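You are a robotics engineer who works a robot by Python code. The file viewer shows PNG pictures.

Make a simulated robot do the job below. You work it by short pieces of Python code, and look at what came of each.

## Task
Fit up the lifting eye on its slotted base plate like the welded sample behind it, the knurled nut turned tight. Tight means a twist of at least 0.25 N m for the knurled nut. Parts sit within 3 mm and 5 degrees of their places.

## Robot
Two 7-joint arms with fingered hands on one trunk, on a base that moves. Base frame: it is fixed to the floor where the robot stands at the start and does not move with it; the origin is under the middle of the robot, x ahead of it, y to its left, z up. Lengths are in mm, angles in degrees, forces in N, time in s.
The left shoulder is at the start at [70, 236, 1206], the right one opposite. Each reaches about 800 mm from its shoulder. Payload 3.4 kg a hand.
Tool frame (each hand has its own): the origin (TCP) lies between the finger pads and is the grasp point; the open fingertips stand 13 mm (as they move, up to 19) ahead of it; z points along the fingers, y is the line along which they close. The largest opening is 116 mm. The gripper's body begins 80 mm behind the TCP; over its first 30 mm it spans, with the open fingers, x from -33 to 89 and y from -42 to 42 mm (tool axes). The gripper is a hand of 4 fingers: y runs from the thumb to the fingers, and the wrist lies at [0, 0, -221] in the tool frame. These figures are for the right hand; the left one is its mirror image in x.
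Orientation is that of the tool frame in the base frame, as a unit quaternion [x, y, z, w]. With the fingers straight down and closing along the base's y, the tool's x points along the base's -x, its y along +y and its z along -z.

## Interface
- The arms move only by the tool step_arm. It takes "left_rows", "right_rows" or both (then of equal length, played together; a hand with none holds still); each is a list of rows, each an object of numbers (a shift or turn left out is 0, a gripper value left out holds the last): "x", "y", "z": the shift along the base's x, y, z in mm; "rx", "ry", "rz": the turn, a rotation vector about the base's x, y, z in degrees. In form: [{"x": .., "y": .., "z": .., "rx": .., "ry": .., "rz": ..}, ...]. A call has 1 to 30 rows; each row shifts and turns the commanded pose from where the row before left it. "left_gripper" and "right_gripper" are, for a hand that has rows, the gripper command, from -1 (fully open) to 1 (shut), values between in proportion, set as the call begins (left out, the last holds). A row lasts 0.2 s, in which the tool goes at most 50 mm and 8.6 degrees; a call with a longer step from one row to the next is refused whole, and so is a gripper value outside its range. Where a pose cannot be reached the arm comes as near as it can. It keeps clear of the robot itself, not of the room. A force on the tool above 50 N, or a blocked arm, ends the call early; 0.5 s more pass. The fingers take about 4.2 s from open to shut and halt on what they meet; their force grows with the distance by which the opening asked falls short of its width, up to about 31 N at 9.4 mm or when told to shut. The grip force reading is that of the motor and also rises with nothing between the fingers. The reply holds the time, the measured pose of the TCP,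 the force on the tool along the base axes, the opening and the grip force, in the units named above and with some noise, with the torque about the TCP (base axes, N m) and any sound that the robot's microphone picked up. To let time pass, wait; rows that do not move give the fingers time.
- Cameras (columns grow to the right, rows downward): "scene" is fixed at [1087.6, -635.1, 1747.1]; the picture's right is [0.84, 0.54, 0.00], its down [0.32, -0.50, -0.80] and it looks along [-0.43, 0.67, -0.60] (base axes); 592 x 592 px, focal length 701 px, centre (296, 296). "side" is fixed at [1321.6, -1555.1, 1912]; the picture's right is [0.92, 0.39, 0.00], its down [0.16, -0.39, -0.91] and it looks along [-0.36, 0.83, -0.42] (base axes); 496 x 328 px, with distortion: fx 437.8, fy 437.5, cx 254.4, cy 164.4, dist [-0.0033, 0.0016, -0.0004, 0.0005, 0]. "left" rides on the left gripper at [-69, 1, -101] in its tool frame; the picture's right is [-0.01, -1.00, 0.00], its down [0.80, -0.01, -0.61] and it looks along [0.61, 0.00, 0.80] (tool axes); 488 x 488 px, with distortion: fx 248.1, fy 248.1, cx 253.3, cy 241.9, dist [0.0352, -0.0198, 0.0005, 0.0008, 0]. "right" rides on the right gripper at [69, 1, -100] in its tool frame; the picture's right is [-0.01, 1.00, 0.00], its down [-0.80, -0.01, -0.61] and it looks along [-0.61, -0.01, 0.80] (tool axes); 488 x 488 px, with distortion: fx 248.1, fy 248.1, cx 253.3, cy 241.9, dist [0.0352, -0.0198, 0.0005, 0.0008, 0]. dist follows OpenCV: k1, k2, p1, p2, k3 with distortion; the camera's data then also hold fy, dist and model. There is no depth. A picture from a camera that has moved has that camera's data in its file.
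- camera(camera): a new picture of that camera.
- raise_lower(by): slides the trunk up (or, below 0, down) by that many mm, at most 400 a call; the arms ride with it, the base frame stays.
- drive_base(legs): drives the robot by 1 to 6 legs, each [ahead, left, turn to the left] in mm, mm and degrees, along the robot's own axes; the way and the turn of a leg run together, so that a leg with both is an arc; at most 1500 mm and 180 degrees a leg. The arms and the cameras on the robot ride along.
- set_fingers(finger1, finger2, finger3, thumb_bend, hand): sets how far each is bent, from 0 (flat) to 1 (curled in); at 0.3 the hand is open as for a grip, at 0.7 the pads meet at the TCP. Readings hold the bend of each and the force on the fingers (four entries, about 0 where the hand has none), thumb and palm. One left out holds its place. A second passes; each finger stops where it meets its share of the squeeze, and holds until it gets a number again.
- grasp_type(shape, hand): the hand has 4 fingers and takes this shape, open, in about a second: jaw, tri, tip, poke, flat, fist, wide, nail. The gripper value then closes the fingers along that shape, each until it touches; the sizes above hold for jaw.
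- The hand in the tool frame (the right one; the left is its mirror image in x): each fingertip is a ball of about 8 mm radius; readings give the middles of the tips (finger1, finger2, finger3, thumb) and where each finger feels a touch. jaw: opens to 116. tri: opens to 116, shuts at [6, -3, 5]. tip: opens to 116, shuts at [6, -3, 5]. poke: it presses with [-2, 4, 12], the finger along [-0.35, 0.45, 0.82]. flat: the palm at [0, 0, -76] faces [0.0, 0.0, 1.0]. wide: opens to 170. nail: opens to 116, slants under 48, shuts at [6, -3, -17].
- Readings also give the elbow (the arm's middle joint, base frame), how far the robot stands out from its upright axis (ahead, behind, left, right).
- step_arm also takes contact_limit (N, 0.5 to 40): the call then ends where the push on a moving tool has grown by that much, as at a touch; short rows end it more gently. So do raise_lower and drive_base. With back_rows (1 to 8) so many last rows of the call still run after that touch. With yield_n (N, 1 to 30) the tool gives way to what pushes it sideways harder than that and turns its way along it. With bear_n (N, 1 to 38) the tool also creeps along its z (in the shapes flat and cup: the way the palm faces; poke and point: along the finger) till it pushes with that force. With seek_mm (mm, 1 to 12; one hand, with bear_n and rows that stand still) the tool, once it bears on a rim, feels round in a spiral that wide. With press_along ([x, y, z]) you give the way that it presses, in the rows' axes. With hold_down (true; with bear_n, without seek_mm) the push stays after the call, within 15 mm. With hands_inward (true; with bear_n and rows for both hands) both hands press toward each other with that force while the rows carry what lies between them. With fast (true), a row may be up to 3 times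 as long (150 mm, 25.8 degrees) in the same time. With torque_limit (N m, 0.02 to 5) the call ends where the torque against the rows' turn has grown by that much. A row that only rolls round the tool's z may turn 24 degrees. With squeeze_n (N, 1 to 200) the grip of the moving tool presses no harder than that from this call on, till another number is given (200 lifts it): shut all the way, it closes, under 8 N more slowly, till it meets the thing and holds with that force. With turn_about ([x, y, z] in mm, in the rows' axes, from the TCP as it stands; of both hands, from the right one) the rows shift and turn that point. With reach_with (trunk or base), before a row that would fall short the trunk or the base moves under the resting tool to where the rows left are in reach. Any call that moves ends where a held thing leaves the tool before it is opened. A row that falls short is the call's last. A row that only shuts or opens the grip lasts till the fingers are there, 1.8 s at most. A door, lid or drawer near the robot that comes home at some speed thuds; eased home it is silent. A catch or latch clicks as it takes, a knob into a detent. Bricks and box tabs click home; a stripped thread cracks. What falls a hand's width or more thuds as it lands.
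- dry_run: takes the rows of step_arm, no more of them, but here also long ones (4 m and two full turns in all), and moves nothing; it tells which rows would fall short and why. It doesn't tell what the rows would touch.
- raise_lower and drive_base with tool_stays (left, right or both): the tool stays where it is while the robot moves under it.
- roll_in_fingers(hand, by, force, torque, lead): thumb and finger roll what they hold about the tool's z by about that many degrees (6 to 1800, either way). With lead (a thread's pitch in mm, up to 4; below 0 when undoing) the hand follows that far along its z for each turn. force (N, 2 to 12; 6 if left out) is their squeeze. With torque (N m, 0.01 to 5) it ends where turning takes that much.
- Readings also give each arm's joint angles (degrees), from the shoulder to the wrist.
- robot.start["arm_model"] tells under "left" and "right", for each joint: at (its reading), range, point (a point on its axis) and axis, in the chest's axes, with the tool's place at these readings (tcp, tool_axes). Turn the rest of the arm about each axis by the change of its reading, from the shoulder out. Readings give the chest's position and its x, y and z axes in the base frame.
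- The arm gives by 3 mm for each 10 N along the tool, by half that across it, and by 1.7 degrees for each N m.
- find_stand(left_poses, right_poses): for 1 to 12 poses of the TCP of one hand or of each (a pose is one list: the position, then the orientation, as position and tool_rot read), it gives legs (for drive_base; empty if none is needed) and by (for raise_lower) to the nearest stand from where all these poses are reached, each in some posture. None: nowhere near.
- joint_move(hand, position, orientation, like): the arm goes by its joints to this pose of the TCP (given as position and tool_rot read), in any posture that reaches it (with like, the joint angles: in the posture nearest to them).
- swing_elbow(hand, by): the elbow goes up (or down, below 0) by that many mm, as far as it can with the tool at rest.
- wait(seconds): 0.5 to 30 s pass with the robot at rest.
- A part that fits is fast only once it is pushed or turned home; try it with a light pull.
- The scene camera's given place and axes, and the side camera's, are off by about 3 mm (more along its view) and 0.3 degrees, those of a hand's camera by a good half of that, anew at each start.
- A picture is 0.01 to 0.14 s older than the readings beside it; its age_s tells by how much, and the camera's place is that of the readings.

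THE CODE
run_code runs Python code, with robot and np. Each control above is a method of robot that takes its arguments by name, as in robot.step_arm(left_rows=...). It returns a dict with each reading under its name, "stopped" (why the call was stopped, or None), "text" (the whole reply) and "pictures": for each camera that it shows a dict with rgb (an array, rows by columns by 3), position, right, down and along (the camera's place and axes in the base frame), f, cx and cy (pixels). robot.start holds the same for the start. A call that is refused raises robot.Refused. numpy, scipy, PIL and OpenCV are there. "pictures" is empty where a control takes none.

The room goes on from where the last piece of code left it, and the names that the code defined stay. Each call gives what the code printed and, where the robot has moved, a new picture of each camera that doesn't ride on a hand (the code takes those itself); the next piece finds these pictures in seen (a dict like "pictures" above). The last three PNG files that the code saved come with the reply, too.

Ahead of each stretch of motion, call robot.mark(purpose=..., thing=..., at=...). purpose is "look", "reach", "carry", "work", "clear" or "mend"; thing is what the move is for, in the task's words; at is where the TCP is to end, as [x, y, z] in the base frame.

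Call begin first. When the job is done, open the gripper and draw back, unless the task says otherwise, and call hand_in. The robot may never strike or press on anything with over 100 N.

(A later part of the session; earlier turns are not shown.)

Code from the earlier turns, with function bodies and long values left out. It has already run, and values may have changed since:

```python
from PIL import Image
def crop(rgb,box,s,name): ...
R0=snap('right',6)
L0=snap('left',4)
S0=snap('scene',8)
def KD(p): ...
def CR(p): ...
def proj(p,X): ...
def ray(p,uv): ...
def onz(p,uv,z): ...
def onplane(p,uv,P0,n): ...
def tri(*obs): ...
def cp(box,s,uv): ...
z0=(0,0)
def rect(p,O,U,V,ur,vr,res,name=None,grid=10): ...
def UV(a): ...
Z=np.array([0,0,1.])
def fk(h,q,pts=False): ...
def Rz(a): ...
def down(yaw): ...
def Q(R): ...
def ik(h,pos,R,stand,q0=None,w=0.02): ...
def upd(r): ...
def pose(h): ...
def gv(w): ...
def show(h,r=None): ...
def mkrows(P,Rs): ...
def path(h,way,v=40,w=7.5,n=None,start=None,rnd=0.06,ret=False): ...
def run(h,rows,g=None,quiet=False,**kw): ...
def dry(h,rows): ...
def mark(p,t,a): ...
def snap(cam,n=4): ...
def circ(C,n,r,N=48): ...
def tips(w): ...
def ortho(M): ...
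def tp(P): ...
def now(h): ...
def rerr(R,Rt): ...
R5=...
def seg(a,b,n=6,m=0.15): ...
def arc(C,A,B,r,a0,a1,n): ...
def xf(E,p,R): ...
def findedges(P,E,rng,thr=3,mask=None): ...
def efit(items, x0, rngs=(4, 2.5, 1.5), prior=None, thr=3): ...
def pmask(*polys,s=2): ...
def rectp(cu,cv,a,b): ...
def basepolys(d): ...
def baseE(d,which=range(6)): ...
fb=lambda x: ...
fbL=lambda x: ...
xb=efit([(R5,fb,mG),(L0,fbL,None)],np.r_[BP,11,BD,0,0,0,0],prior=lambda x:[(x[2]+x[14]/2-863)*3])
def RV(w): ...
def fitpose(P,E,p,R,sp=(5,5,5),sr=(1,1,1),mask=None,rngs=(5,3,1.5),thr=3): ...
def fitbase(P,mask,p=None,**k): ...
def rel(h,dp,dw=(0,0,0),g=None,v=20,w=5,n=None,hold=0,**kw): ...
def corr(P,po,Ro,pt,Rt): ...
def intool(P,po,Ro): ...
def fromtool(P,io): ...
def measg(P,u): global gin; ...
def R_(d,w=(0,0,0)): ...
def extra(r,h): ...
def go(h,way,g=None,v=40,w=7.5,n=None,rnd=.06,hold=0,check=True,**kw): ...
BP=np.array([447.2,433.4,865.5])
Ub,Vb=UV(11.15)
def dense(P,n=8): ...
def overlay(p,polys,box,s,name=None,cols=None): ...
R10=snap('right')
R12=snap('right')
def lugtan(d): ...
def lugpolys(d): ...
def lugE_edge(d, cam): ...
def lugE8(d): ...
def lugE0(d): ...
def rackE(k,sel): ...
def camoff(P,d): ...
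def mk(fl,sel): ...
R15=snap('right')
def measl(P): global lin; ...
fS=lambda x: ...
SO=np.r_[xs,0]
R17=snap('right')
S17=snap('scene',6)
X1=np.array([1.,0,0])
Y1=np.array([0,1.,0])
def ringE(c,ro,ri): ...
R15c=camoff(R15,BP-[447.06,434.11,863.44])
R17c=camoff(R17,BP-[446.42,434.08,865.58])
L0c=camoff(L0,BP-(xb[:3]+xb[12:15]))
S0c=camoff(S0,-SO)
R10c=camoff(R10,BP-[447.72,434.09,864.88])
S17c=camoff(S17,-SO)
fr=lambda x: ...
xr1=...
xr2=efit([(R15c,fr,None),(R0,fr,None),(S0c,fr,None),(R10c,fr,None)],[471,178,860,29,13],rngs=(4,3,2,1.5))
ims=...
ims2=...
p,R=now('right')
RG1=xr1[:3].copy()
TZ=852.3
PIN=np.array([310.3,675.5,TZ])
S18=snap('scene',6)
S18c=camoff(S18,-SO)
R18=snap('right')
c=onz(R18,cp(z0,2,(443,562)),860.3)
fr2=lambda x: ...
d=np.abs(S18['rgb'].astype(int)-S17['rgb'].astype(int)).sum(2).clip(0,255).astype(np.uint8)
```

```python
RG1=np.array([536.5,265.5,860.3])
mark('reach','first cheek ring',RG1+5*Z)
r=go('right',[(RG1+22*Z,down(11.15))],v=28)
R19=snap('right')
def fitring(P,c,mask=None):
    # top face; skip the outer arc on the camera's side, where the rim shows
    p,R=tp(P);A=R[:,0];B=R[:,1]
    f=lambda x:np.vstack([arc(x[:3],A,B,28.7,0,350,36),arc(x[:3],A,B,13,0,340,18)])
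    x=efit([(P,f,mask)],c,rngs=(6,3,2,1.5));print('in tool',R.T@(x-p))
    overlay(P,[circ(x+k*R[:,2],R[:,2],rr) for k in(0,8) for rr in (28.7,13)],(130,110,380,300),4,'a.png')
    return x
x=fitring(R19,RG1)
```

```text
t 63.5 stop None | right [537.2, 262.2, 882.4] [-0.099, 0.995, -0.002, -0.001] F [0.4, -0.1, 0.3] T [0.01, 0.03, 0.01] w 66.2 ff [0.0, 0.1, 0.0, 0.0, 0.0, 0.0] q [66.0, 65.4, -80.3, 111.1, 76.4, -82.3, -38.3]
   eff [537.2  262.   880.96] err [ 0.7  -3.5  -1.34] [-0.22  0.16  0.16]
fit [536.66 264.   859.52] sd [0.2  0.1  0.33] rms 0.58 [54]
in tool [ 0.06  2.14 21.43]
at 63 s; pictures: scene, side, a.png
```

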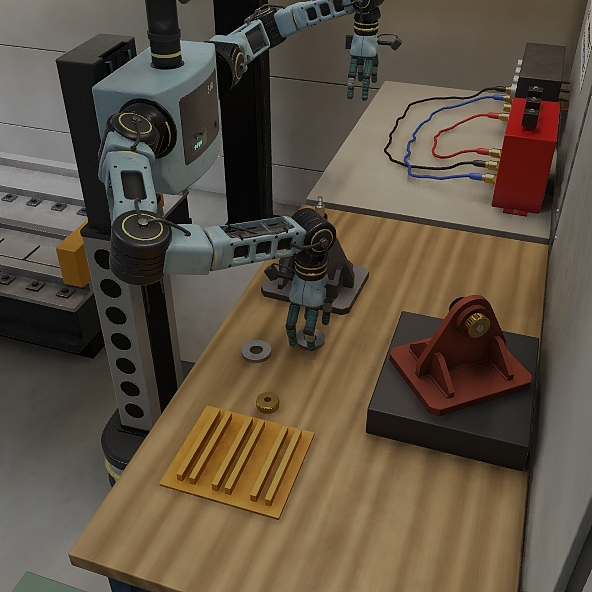

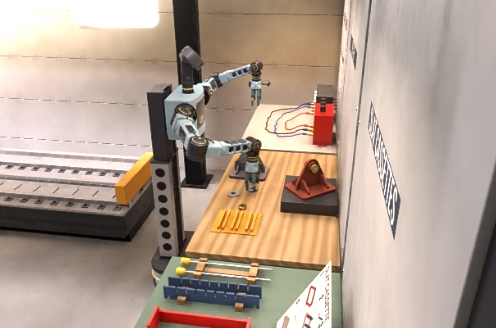

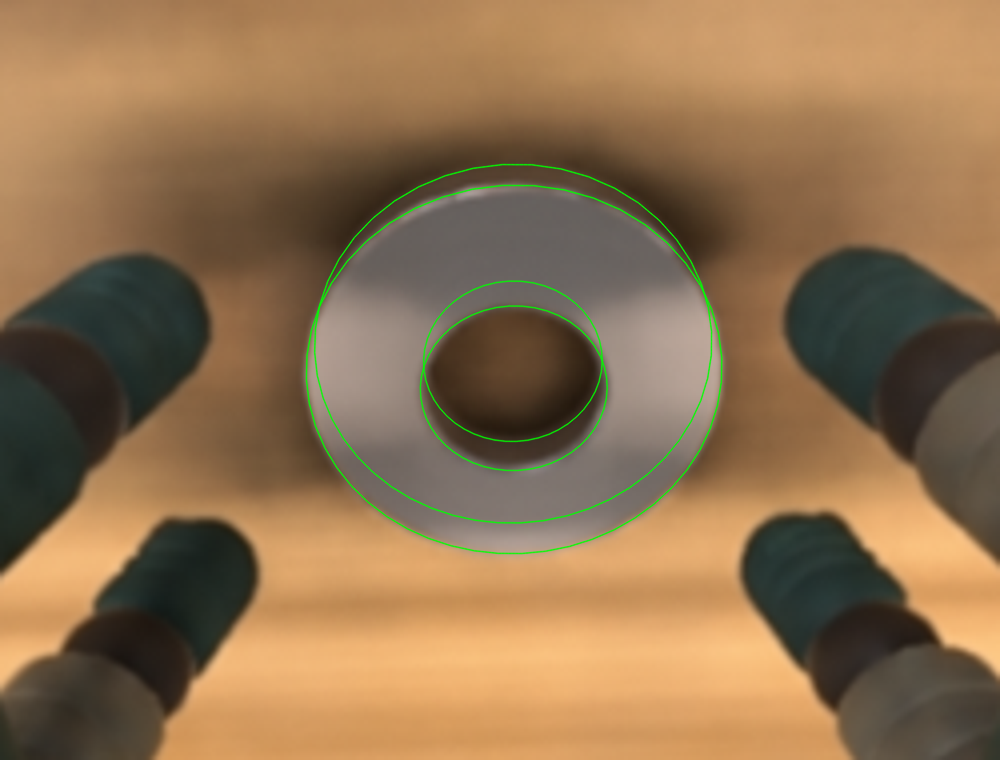

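```python
r=run('right',[R_(1.7*Vb-5*Z,(0.2,-.15,0)),R_(-5*Z)]+[R_(-2*Z)]*5,g=gv(60),contact_limit=3);extra(r,'right');print(r.get('right_touch'))
r=run('right',[{'x':0.}]*5,g=1,squeeze_n=14,bear_n=3);extra(r,'right');print(r.get('right_touch'),r['right_fingertips'])
R20=snap('right');p,R=tp(R20)
mR=pmask([(0,976),(0,500),(340,340),(400,340),(412,385),(385,440),(420,480),(428,520),(380,600),(340,976)],[(976,976),(976,500),(680,340),(620,340),(603,385),(635,440),(600,480),(590,520),(640,600),(680,976)])
x=fitring(R20,p+R@[0,.5,5],mR)
```

```text
t 65.3 stop None | right [535.5, 265.8, 862.4] [-0.098, 0.995, -0.002, -0.001] F [-1.2, -0.5, 0.9] T [0.07, -0.03, 0.0] w 59.3 ff [0.1, 1.2, 0.0, 0.0, 0.1, 0.0] q [64.2, 64.0, -81.3, 109.7, 74.4, -80.3, -37.8]
[None, [-19.3, 41.8, 13.0], None, None]
t 67.4 stop None | right [535.5, 265.5, 862.2] [-0.098, 0.995, -0.002, -0.001] F [1.1, -0.6, 1.9] T [0.03, -0.02, -0.01] w 41.4 ff [14.3, 13.6, 13.4, 0.1, 13.0, 0.0] q [64.2, 64.1, -81.3, 109.7, 74.4, -80.2, -37.8]
   mean F [0.04, 0.09, 2.29]
[[14.3, 25.9, 5.8], [-15.5, 26.2, 4.6], [-15.2, -25.1, 5.0], [15.0, -22.6, 3.5]] [[19.1, 29.1, 4.2], [-19.0, 29.9, 4.1], [-19.3, -27.7, 4.3], [20.0, -27.0, 4.3]]
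fit [538.3  267.1  861.19] sd [0.35 0.21 0.48] rms 0.73 [38]
in tool [0.35 0.98 3.31]
at 67 s; pictures: scene, side, a.png
```

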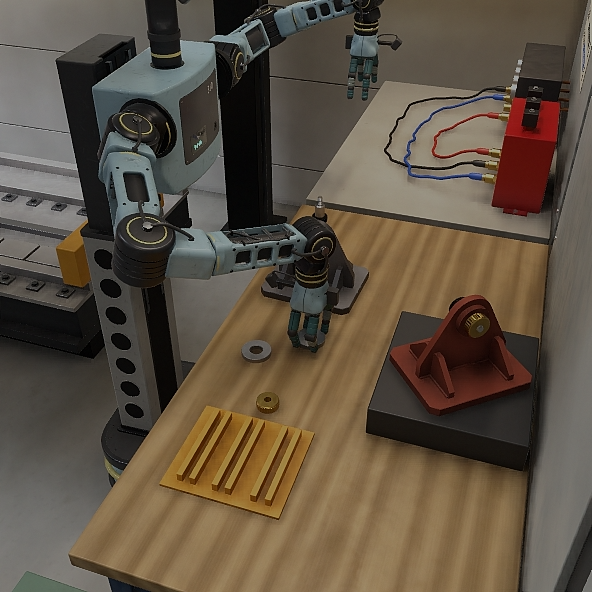

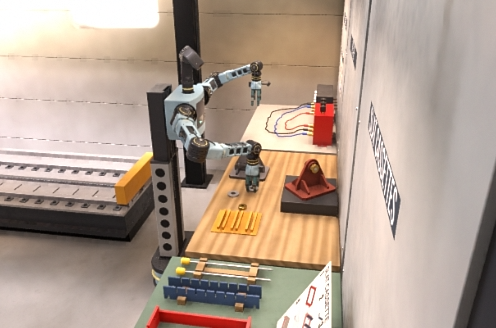

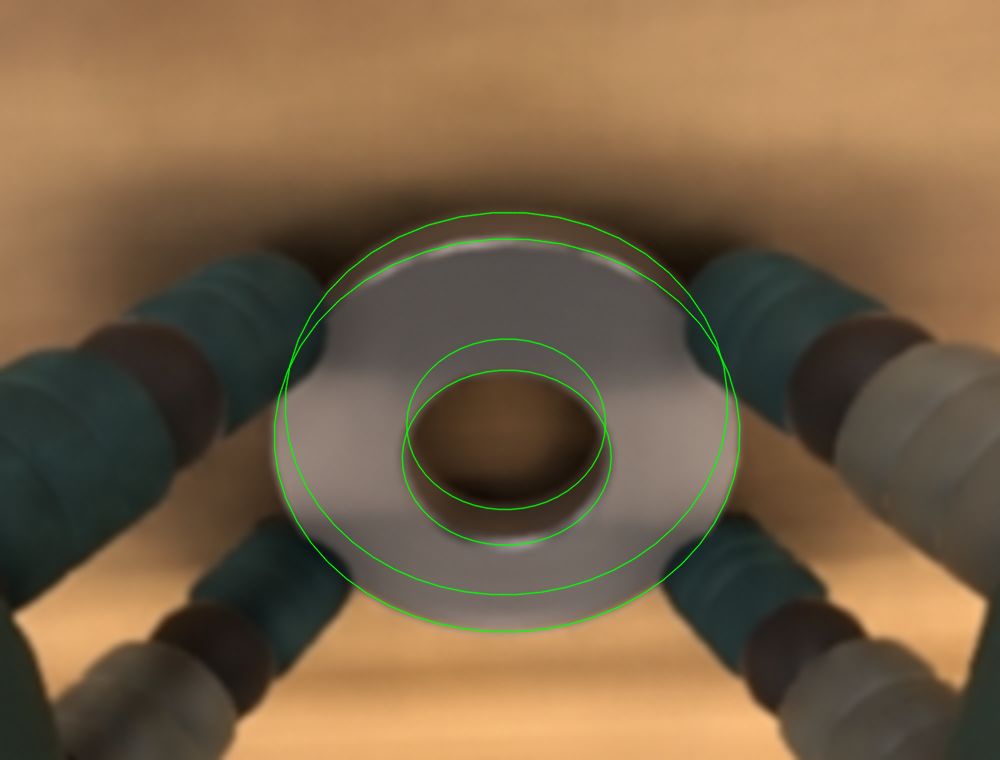

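```python
mark('carry','first cheek ring',PIN+24*Z)
p,R=now('right')
way=[(p+90*Z,R),(BP+192*Z-70*Vb+30*Ub,R),(BP+192*Z+70*Vb-20*Ub,R),(PIN+100*Z+35*Ub-15*Vb,down(11.15))]
rows=[R_(6*Z),R_(10*Z)]+path('right',way,v=38,start=(p+16*Z,R),rnd=.04);dry('right',rows)
r=run('right',rows)
R21=snap('right');crop(R21['rgb'],(0,0,488,488),2,'a.png')
```

```text
20 rows: every row is in reach
right fingertips at the last pose, as now bent (base frame): [[321.0, 691.0, 946.0], [358.0, 700.0, 946.0], [369.0, 643.0, 946.0], [332.0, 637.0, 946.0]]
t 72.1 stop None | right [344.0, 668.1, 949.9] [-0.098, 0.995, 0.001, -0.003] F [0.4, -1.1, -1.9] T [-0.02, -0.07, 0.01] w 41.3 ff [13.4, 13.3, 12.6, 0.1, 13.2, 0.0] q [84.4, -14.7, -90.3, 73.6, 84.6, -89.2, 4.4]
at 72 s; pictures: scene, side, a.png
```

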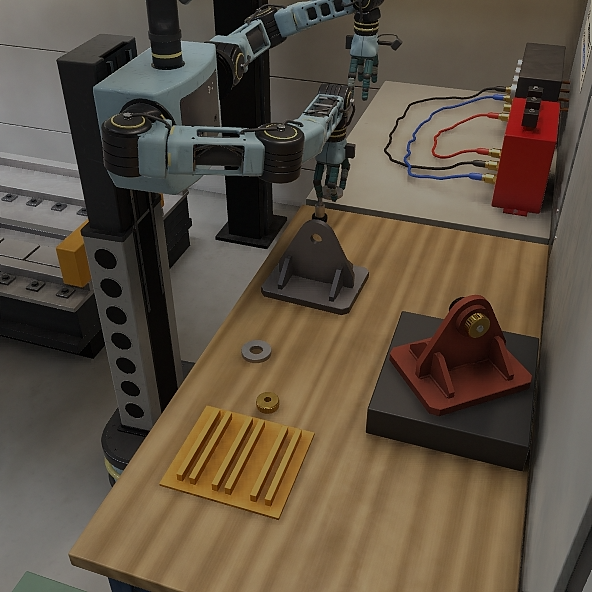

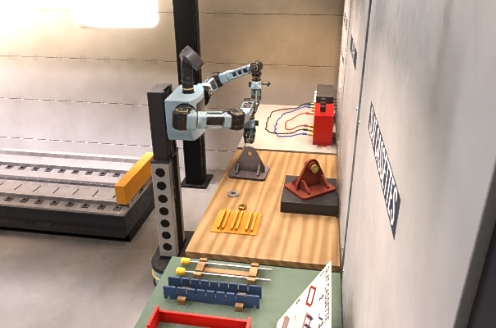

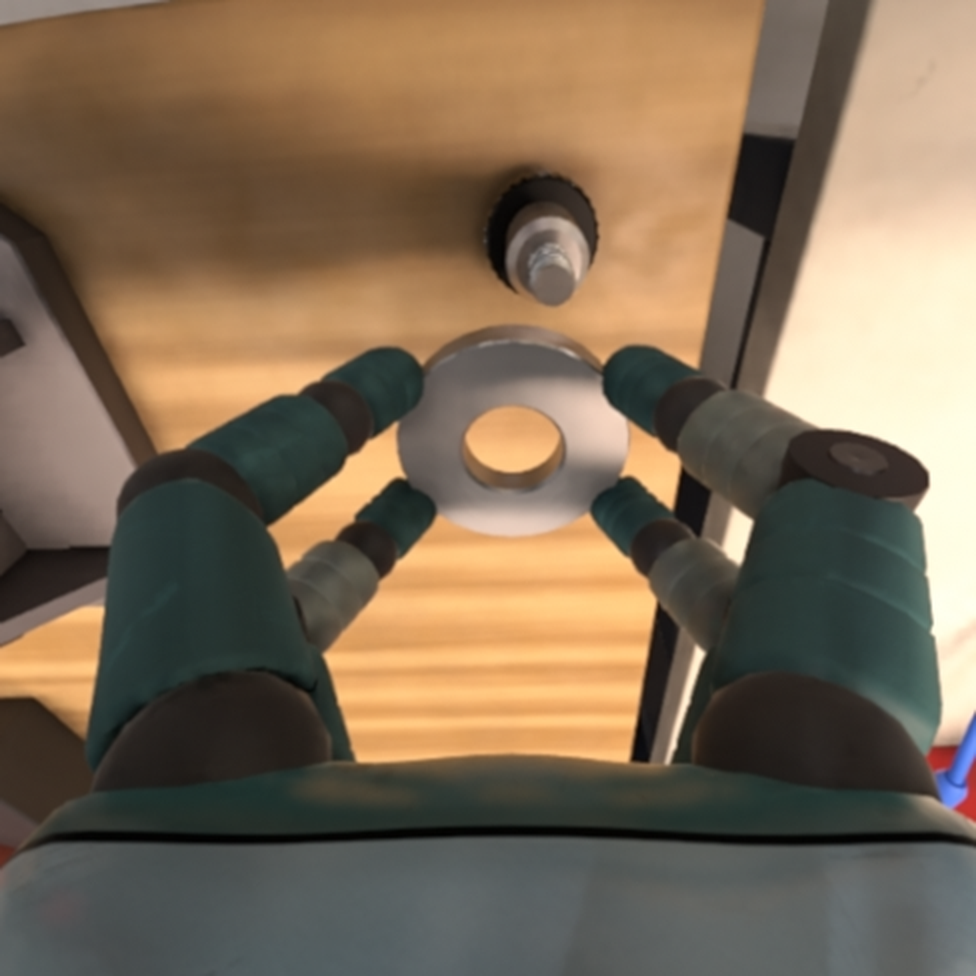

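```python
S21=snap('scene',8)
PD=dict(rh=19,hh=13,rs=12,hs=37,rc=9,hc=40,rt=6,ht=63)
def pinpolys(c,a,d=PD):
    return [circ(c+a*h,a,r) for h,r in[(0,d['rh']),(d['hh'],d['rh']),(d['hh'],d['rs']),(d['hs'],d['rs']),(d['hc'],d['rc']),(d['hc'],d['rt']),(d['ht'],d['rt'])]]
print(tri((S0c,cp((300,185),20,(402,235))),(L0c,cp((60,140),12,(215,550))),(R21,cp(z0,2,(553,286)))))
c=onz(R21,cp(z0,2,(553,286)),915.3);c[2]=TZ;print(c)
def both(P,polys,box,s): return np.hstack([overlay(P,[],box,s),overlay(P,polys,box,s)])
Image.fromarray(both(R21,pinpolys(c,Z),(235,80,305,160),10)).save('a.png')
Image.fromarray(both(L0c,pinpolys(PIN,Z),(65,145,125,195),12)).save('b.png')
Image.fromarray(both(S0c,pinpolys(PIN,Z),(305,190,335,230),20)).save('c.png')
```

```text
(array([311.45, 674.02, 917.03]), [0.75, 0.94, 0.37])
[312.2  674.06 852.3 ]
at 72 s; pictures: a.png, b.png, c.png
```

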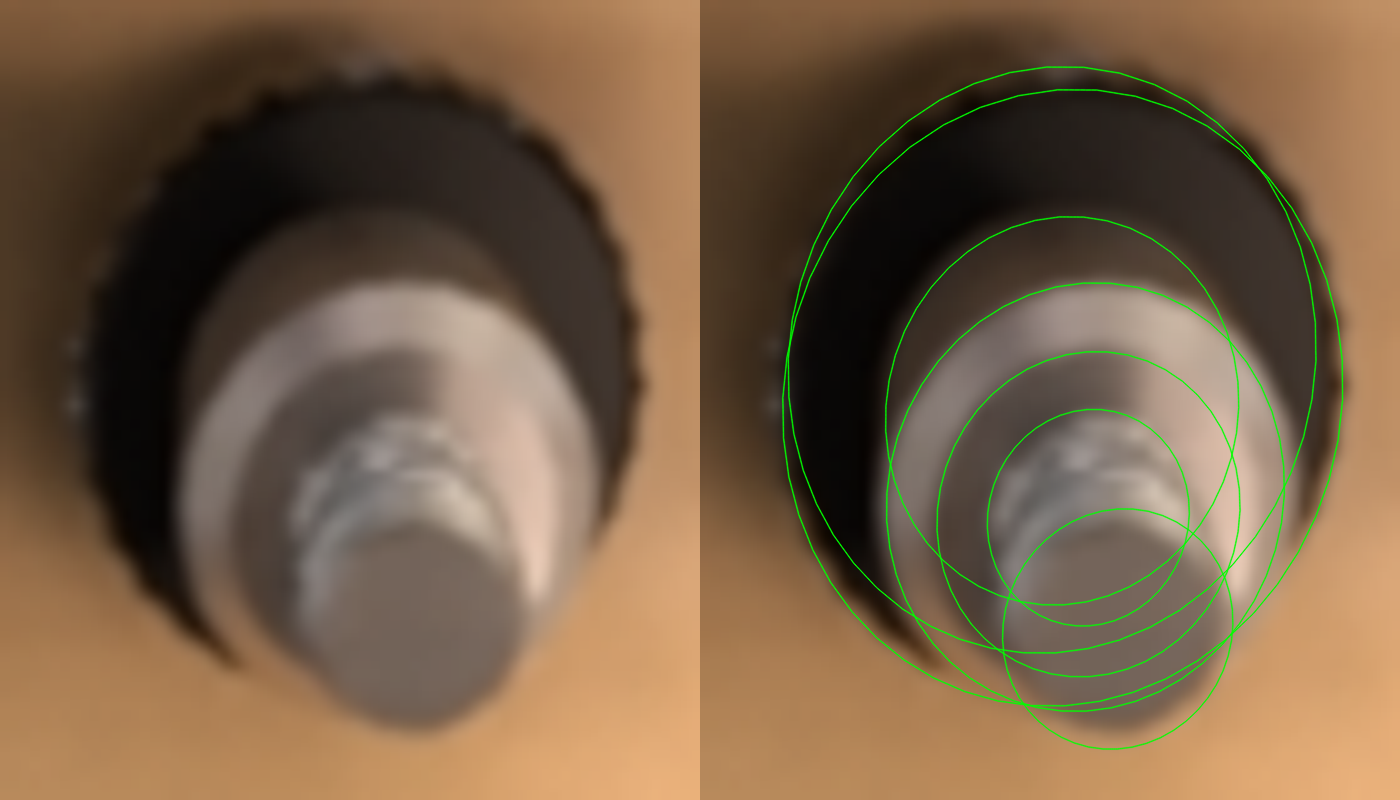

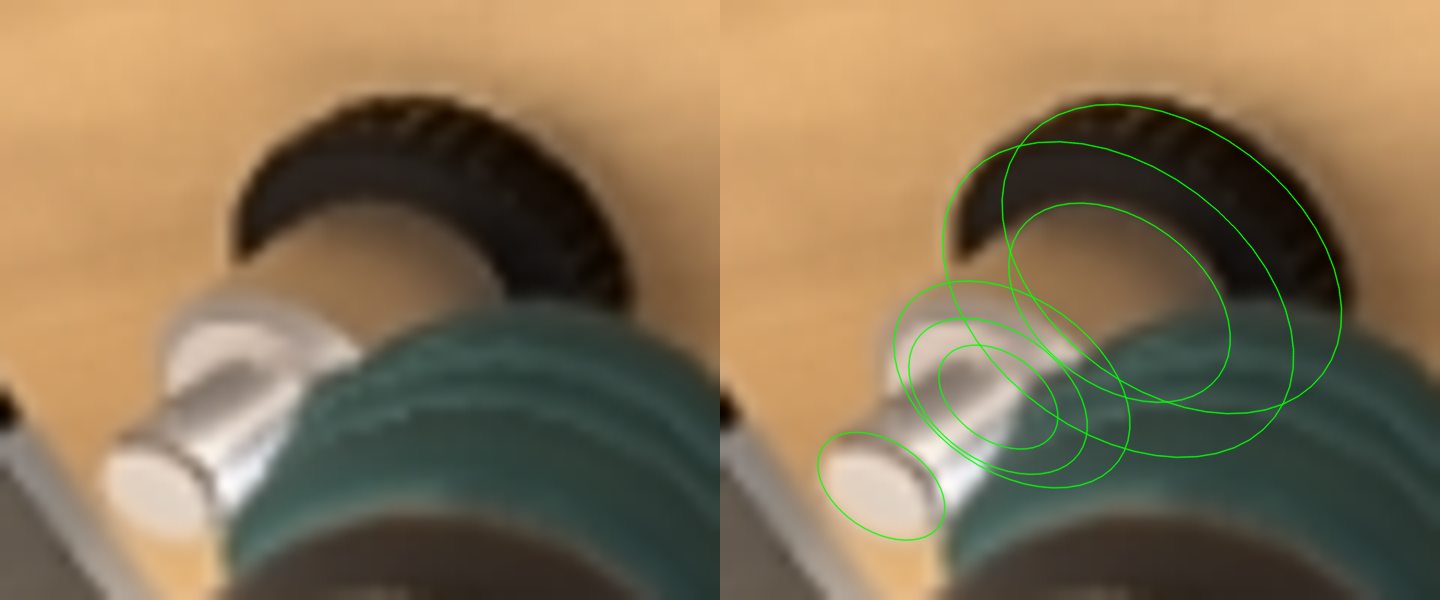

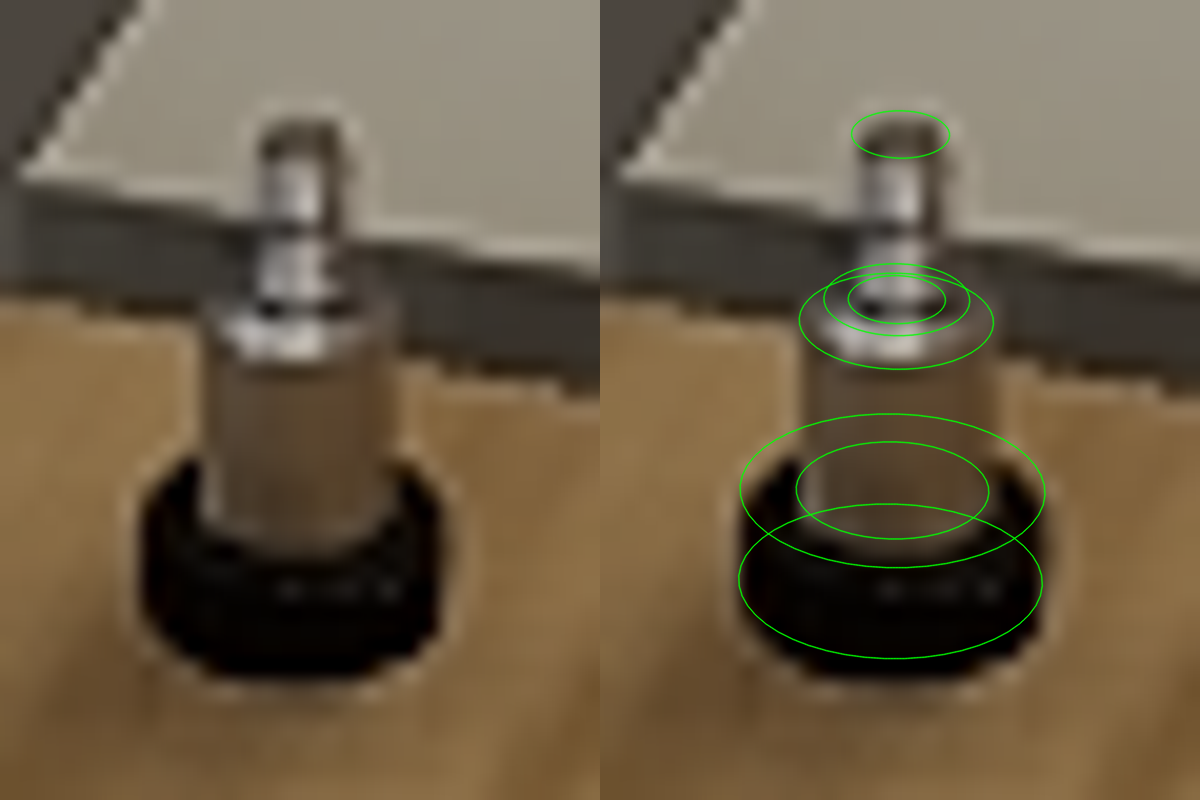

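```python
PD=dict(rh=19.5,hh=12.3,rs=12.5,hs=36.5,rc=9.5,hc=39.5,rt=5.6,ht=64.5)
x=fitring(R21,tp(R21)[0]+tp(R21)[1]@[.35,1,3.3],mR);rin=tp(R21)[1].T@(x-tp(R21)[0])
c=onz(R21,cp((235,80),10,(418,630)),TZ+64.5);c[2]=TZ;print(c);PIN=c
p,R=tp(R21);Rt=down(11.15)
r=go('right',[(PIN+86*Z-Rt@rin,Rt),(PIN+54*Z-Rt@rin,Rt)],v=14,rnd=.06)
R22=snap('right');x=fitring(R22,tp(R22)[0]+tp(R22)[1]@rin,mR)
Image.fromarray(both(R22,pinpolys(PIN,Z,PD)+[circ(x,Z,13)],(190,120,325,280),5)).save('a.png')
```

```text
fit [344.86 669.32 946.52] sd [0.52 0.23 0.65] rms 0.69 [37]
in tool [-0.07  0.91  3.45]
[311.71 673.88 852.3 ]
t 74.9 stop None | right [311.1, 671.2, 909.4] [-0.096, 0.995, 0.002, 0.001] F [-0.6, 0.5, -1.2] T [0.01, 0.0, -0.01] w 41.3 ff [13.9, 13.3, 13.8, 0.0, 13.1, 0.0] q [80.0, -17.5, -94.4, 74.4, 80.9, -85.9, 8.7]
   eff [312.37 671.42 908.44] err [ 0.55 -1.55 -1.31] [ 0.18 -0.09  0.  ]
fit [311.53 672.2  905.81] sd [0.32 0.14 0.47] rms 0.65 [38]
in tool [0.68 0.92 2.64]
at 75 s; pictures: scene, side, a.png
```

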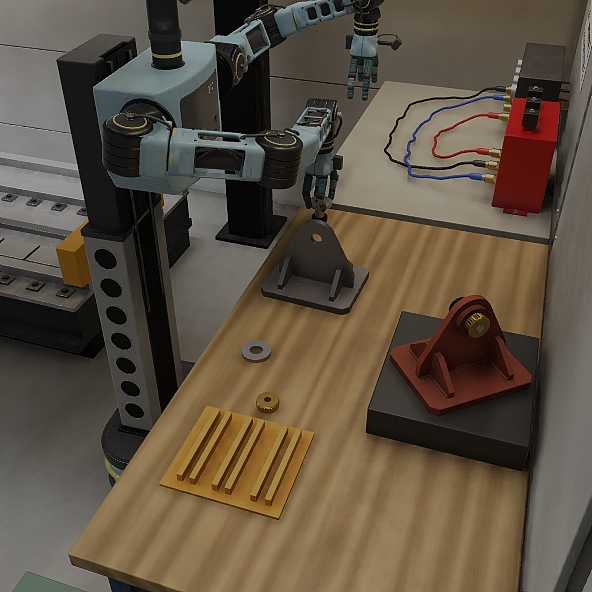

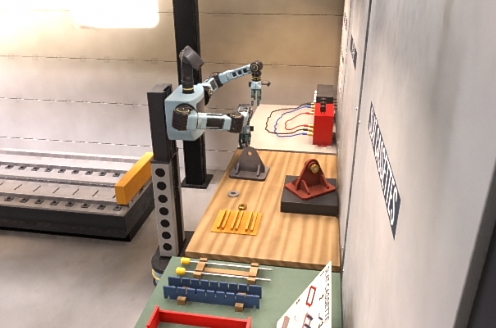

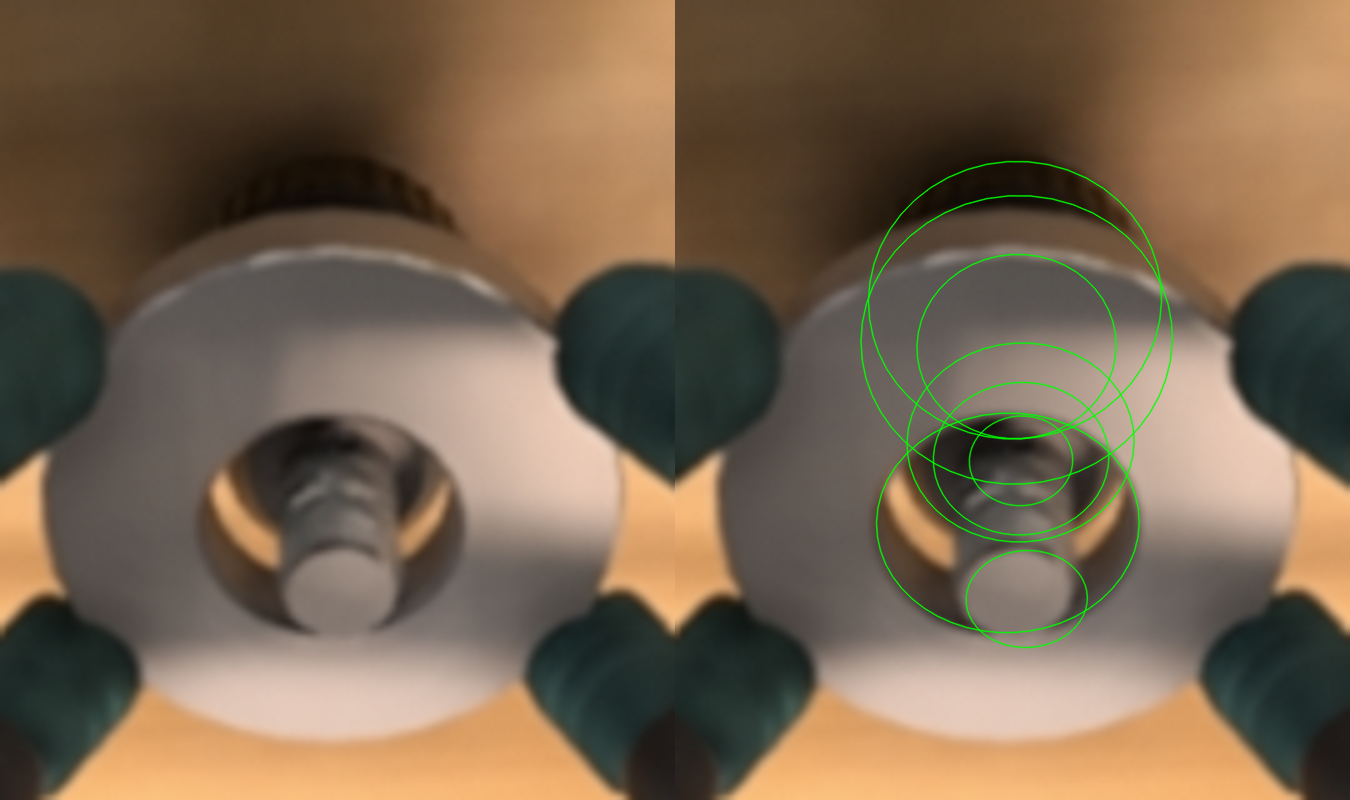

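```python
r=run('right',[R_(-.3*Ub+.5*Vb-3*Z)]+[R_(-2.5*Z)]*4+[R_(-4*Z)]*4+[R_(-2*Z)]*3,contact_limit=3.5);extra(r,'right')
R23=snap('right');x=fitring(R23,tp(R23)[0]+tp(R23)[1]@rin,mR)
Image.fromarray(both(R23,pinpolys(PIN,Z,PD)+[circ(x,Z,13)],(190,140,325,300),5)).save('a.png')
```

```text
t 76.2 stop stopped in row 4 (right hand): the force on the tool changed by as much as was asked; the commanded pose now lies on the row's line, as far along as the tool got | right [312.2, 672.4, 907.0] [-0.096, 0.995, 0.002, 0.001] F [-0.9, -0.7, -1.8] T [0.0, -0.01, 0.04] w 41.3 ff [13.9, 13.5, 13.7, 0.0, 13.1, 0.0] q [79.5, -17.5, -94.6, 74.1, 80.6, -85.6, 8.5]
    stopped in row 4 (right hand): the force on the tool changed by as much as was asked; the commanded pose now lies on the row's line, as far along as the tool got
fit [311.71 673.58 903.24] sd [0.21 0.12 0.33] rms 0.57 [37]
in tool [0.71 0.91 2.77]
at 76 s; pictures: scene, side, a.png
```

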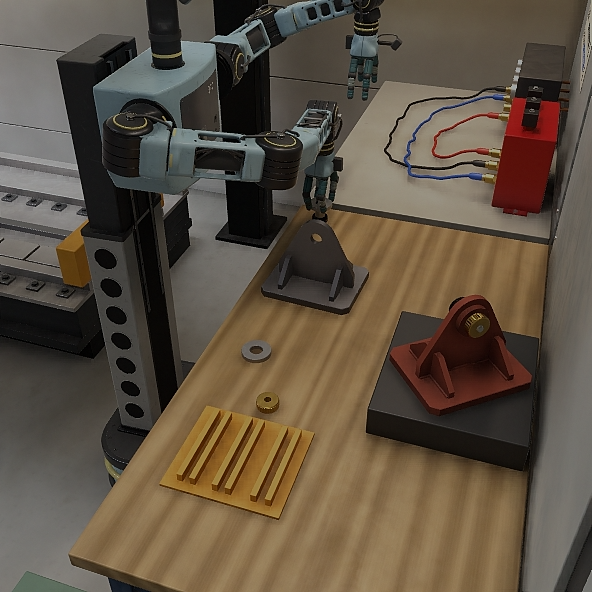

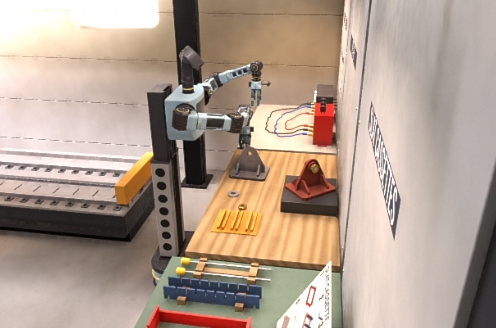

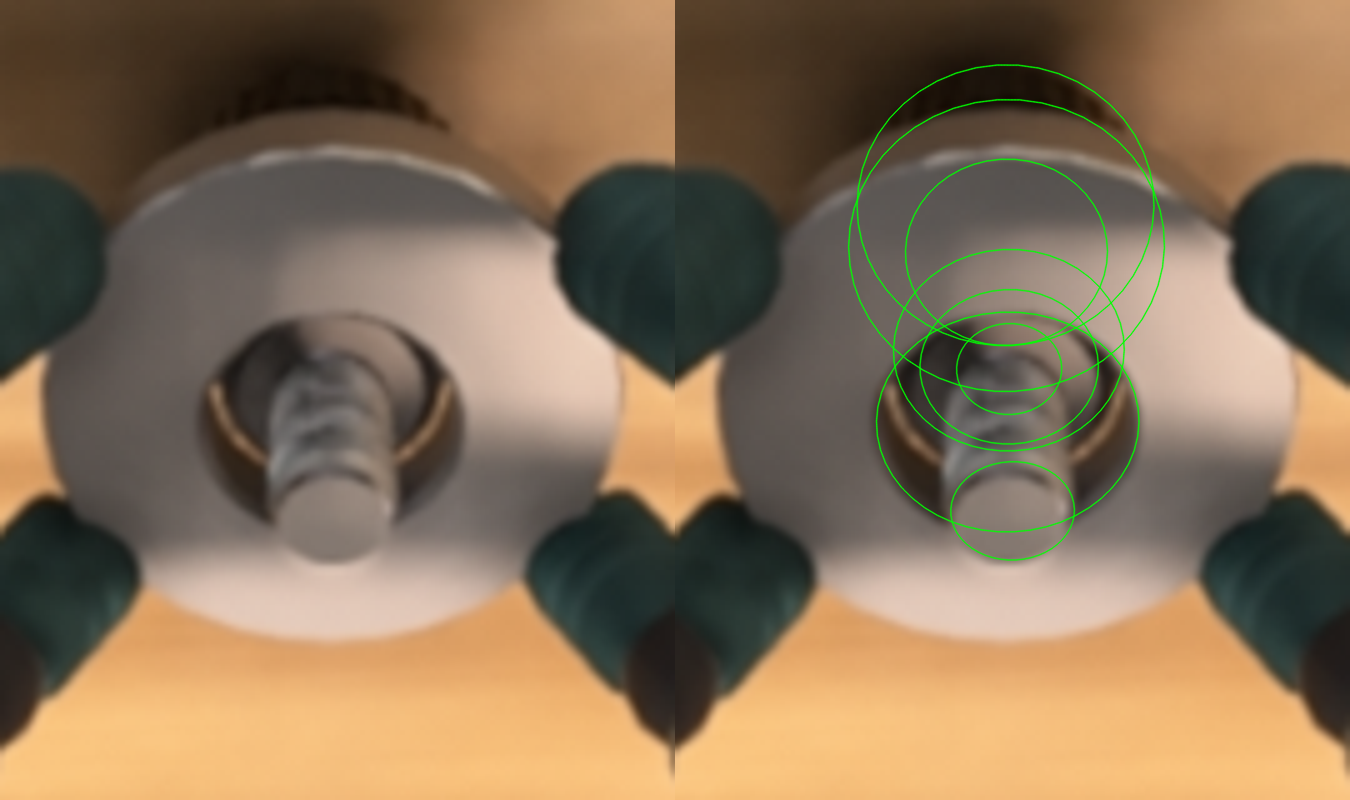

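```python
S23=snap('scene',10);S23c=camoff(S23,-SO)
def gam(P,g=.55):
    q=dict(P);q['rgb']=(255*(P['rgb']/255.)**g).astype(np.uint8);return q
Image.fromarray(both(gam(S23c),pinpolys(PIN,Z,PD)+[circ(x,Z,28.7),circ(x-8*Z,Z,28.7)],(300,185,340,230),16)).save('a.png')
p,R=tp(R23)
ims=[rect(gam(R23),x-k*Z,Vb,Ub,(-16,16),(-16,16),.05,grid=4) for k in(0,8)]
Image.fromarray(np.hstack(ims)).save('b.png')
ims=[rect(gam(R21),PIN+k*Z,Vb,Ub,(-24,24),(-24,24),.1,grid=4) for k in(12.3,37,64.5)]
Image.fromarray(np.hstack(ims)).save('c.png')
```

```text
at 76 s; pictures: a.png, b.png, c.png
```

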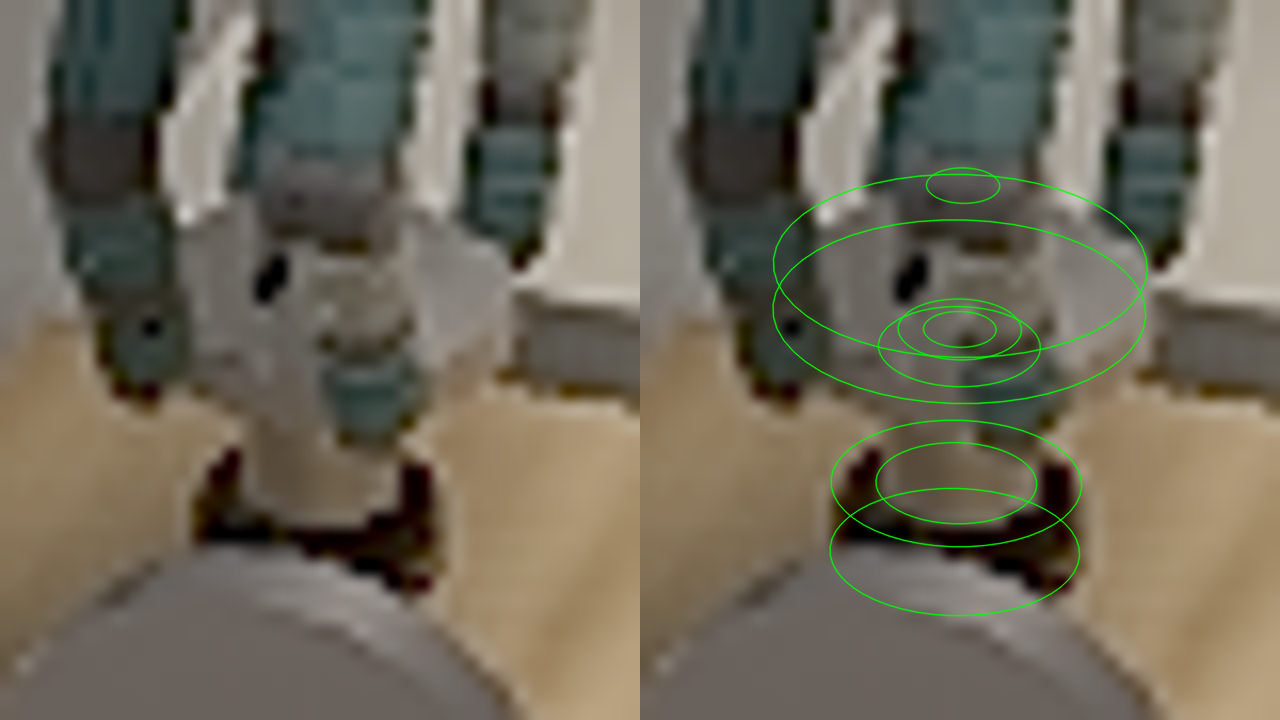

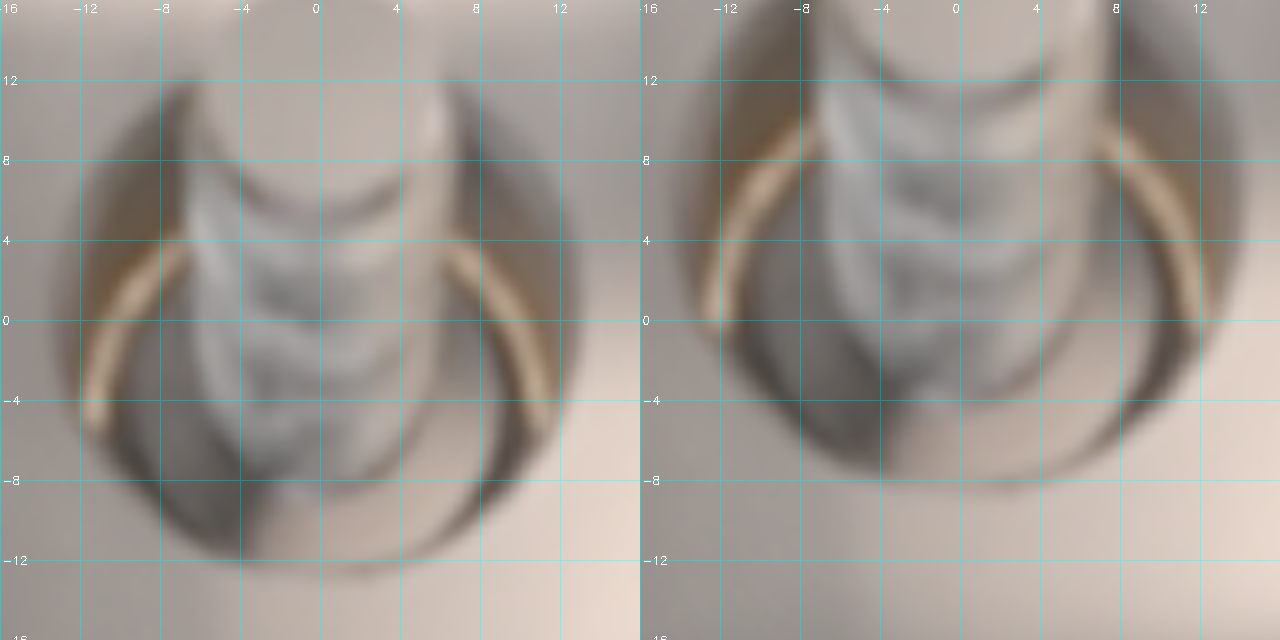

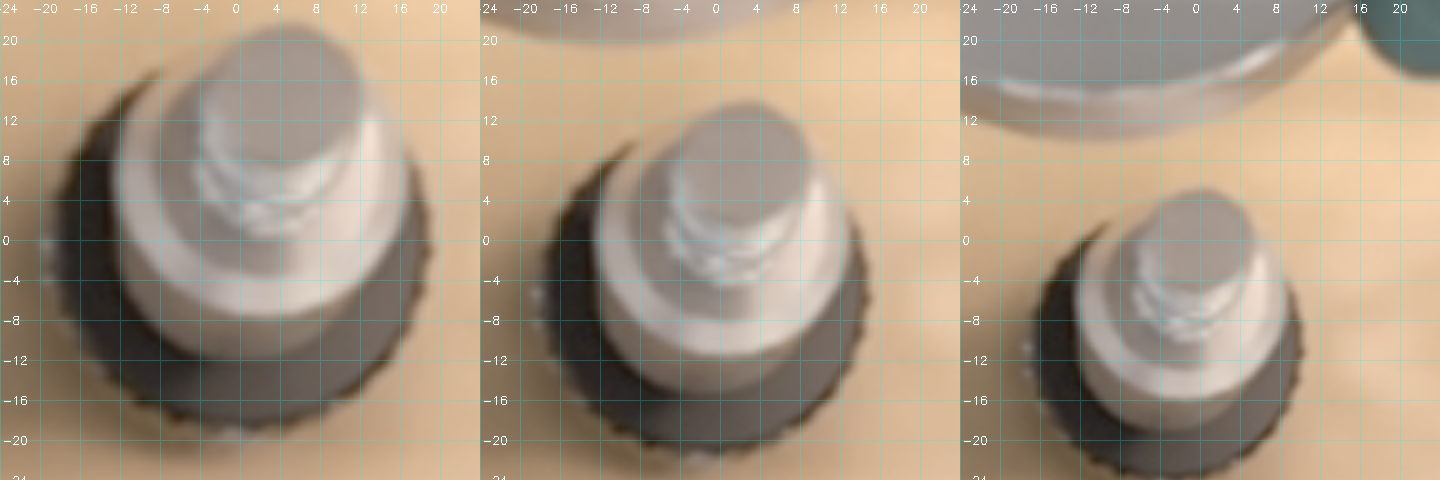

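```python
r=run('right',[R_(-1.5*Z)]*4+[R_(-3.5*Z)]*5+[R_(-2*Z)]*4,contact_limit=7);extra(r,'right')
R24=snap('right');x=fitring(R24,tp(R24)[0]+tp(R24)[1]@rin,mR)
Image.fromarray(both(gam(R24,.7),pinpolys(PIN,Z,PD)+[circ(x,Z,13)],(190,140,325,310),5)).save('a.png')
S24=snap('scene',8);crop(gam(S24)['rgb'],(300,185,340,230),16,'b.png')
```

```text
t 79.5 stop stopped in row 13 (right hand): the force on the tool changed by as much as was asked; the commanded pose now lies on the row's line, as far along as the tool got | right [312.3, 670.6, 878.9] [-0.096, 0.995, 0.002, 0.001] F [-0.1, 0.9, -0.6] T [-0.01, 0.01, 0.0] w 41.3 ff [14.1, 13.9, 13.7, 0.1, 13.6, 0.1] q [76.7, -17.8, -97.0, 72.3, 78.5, -83.2, 7.7]
    stopped in row 13 (right hand): the force on the tool changed by as much as was asked; the commanded pose now lies on the row's line, as far along as the tool got
fit [312.81 672.42 875.18] sd [0.3  0.18 0.7 ] rms 0.69 [36]
in tool [0.22 0.97 4.09]
at 80 s; pictures: scene, side, a.png, b.png
```

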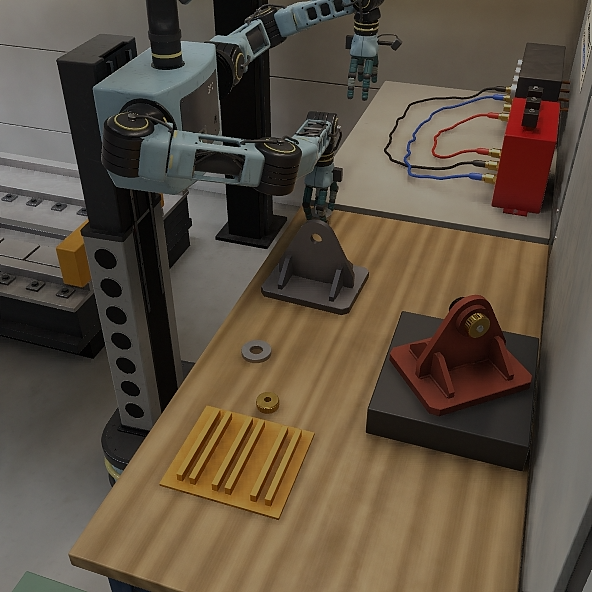

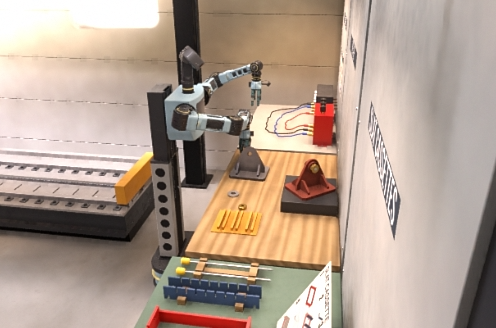

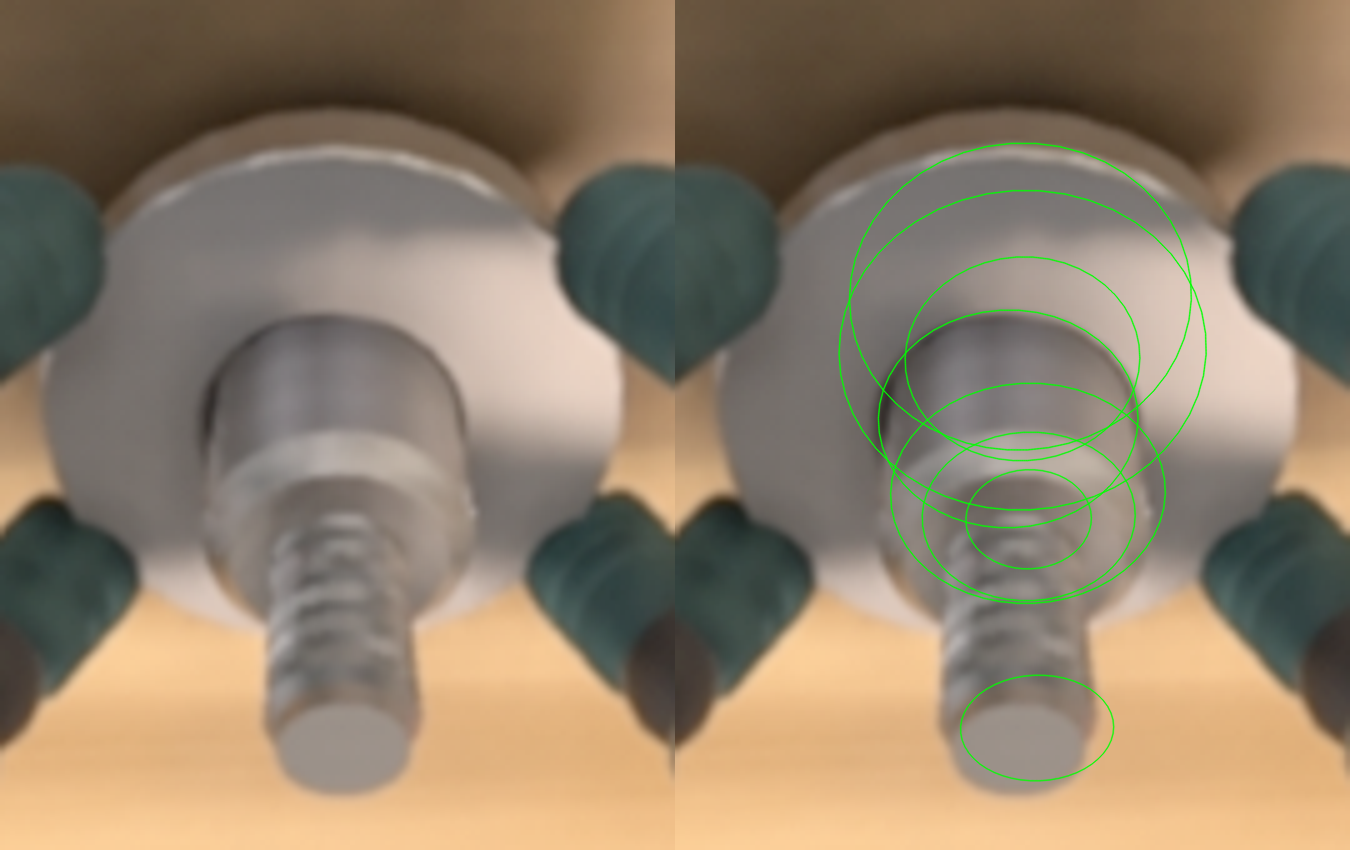

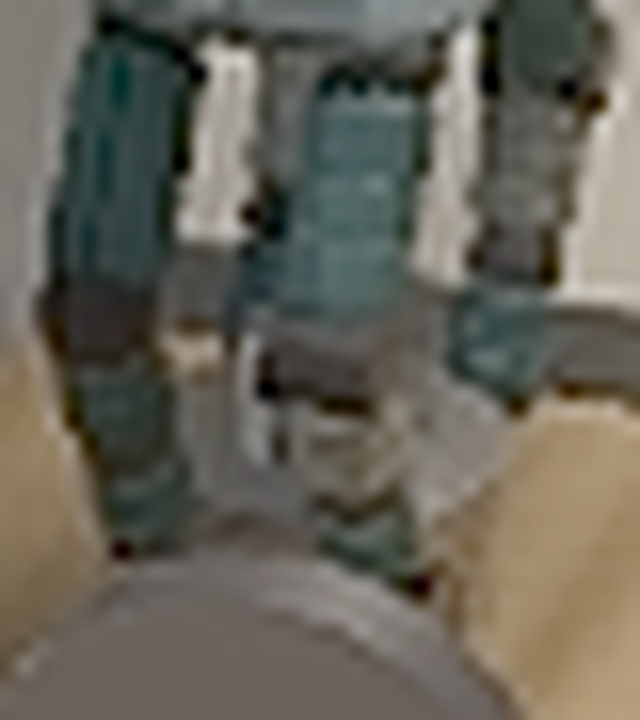

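```python
p,R=tp(R24);rin=np.array([.4,.95,3.3]);c=p+R@rin
for nm,uv,off_ in [('shank edge',(337,431),12.2),('flat edge',(338,477),9.5),('thread base',(338,515),6),('tip centre',(343,749),0),('ring hole',(333,314),13),('r1',(325,563),6),('r2',(325,601),6),('r3',(325,637),6)]:
    X=onplane(R24,cp((190,140),5,uv),c+off_*R[:,0],R[:,0]);print(nm,X[2]-c[2],(X-c)@R[:,1])
mark('clear','first cheek ring',p+13*Z)
r=run('right',[{'x':0.}],gv(52))
pc=c+.4*R[:,1]
tgt=pc+11.5*Z-R@[19,.6,4.3]
mark('reach','pin',tgt)
r=run('right',path('right',[(p+13*Z+3*Ub,R),(tgt,R)],v=10,start=(p,R),rnd=.1))
R25=snap('right');x=fitring(R25,c,pmask([(470,330),(560,330),(560,560),(470,560)],[(0,976),(0,500),(330,340),(400,340),(400,976)],[(976,976),(976,500),(690,340),(620,340),(620,976)]))
```

```text
shank edge 18.870159115570914 0.2100065948738377
flat edge 21.554230372049005 0.25591320874788526
thread base 22.070131974621177 0.2490492515858073
tip centre 42.18346921606462 0.33598279683262117
ring hole 0.4335449352740852 0.07207803572774799
r1 28.26573374775205 -0.8580600234839275
r2 32.7727261418122 -0.8816632417240589
r3 36.74544162293773 -0.9026223545500117
t 80.7 stop None | right [312.4, 670.5, 878.9] [-0.096, 0.995, 0.002, 0.001] F [0.6, 0.4, -0.7] T [-0.02, -0.01, 0.01] w 51.7 ff [0.1, 0.0, 0.0, 0.0, 0.0, 0.0] q [76.7, -17.8, -97.0, 72.4, 78.5, -83.2, 7.7]
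t 82.1 stop None | right [330.8, 674.7, 892.1] [-0.097, 0.995, 0.002, 0.0] F [0.5, -0.5, 0.4] T [0.01, 0.0, -0.01] w 52.1 ff [0.0, 0.1, 0.1, 0.1, 0.1, 0.0] q [77.8, -17.8, -95.2, 69.7, 79.4, -84.4, 4.6]
fit [313.32 671.85 875.74] sd [0.17 0.12 0.41] rms 0.61 [32]
in tool [17.76 -0.56 15.84]
at 82 s; pictures: scene, side, a.png
```

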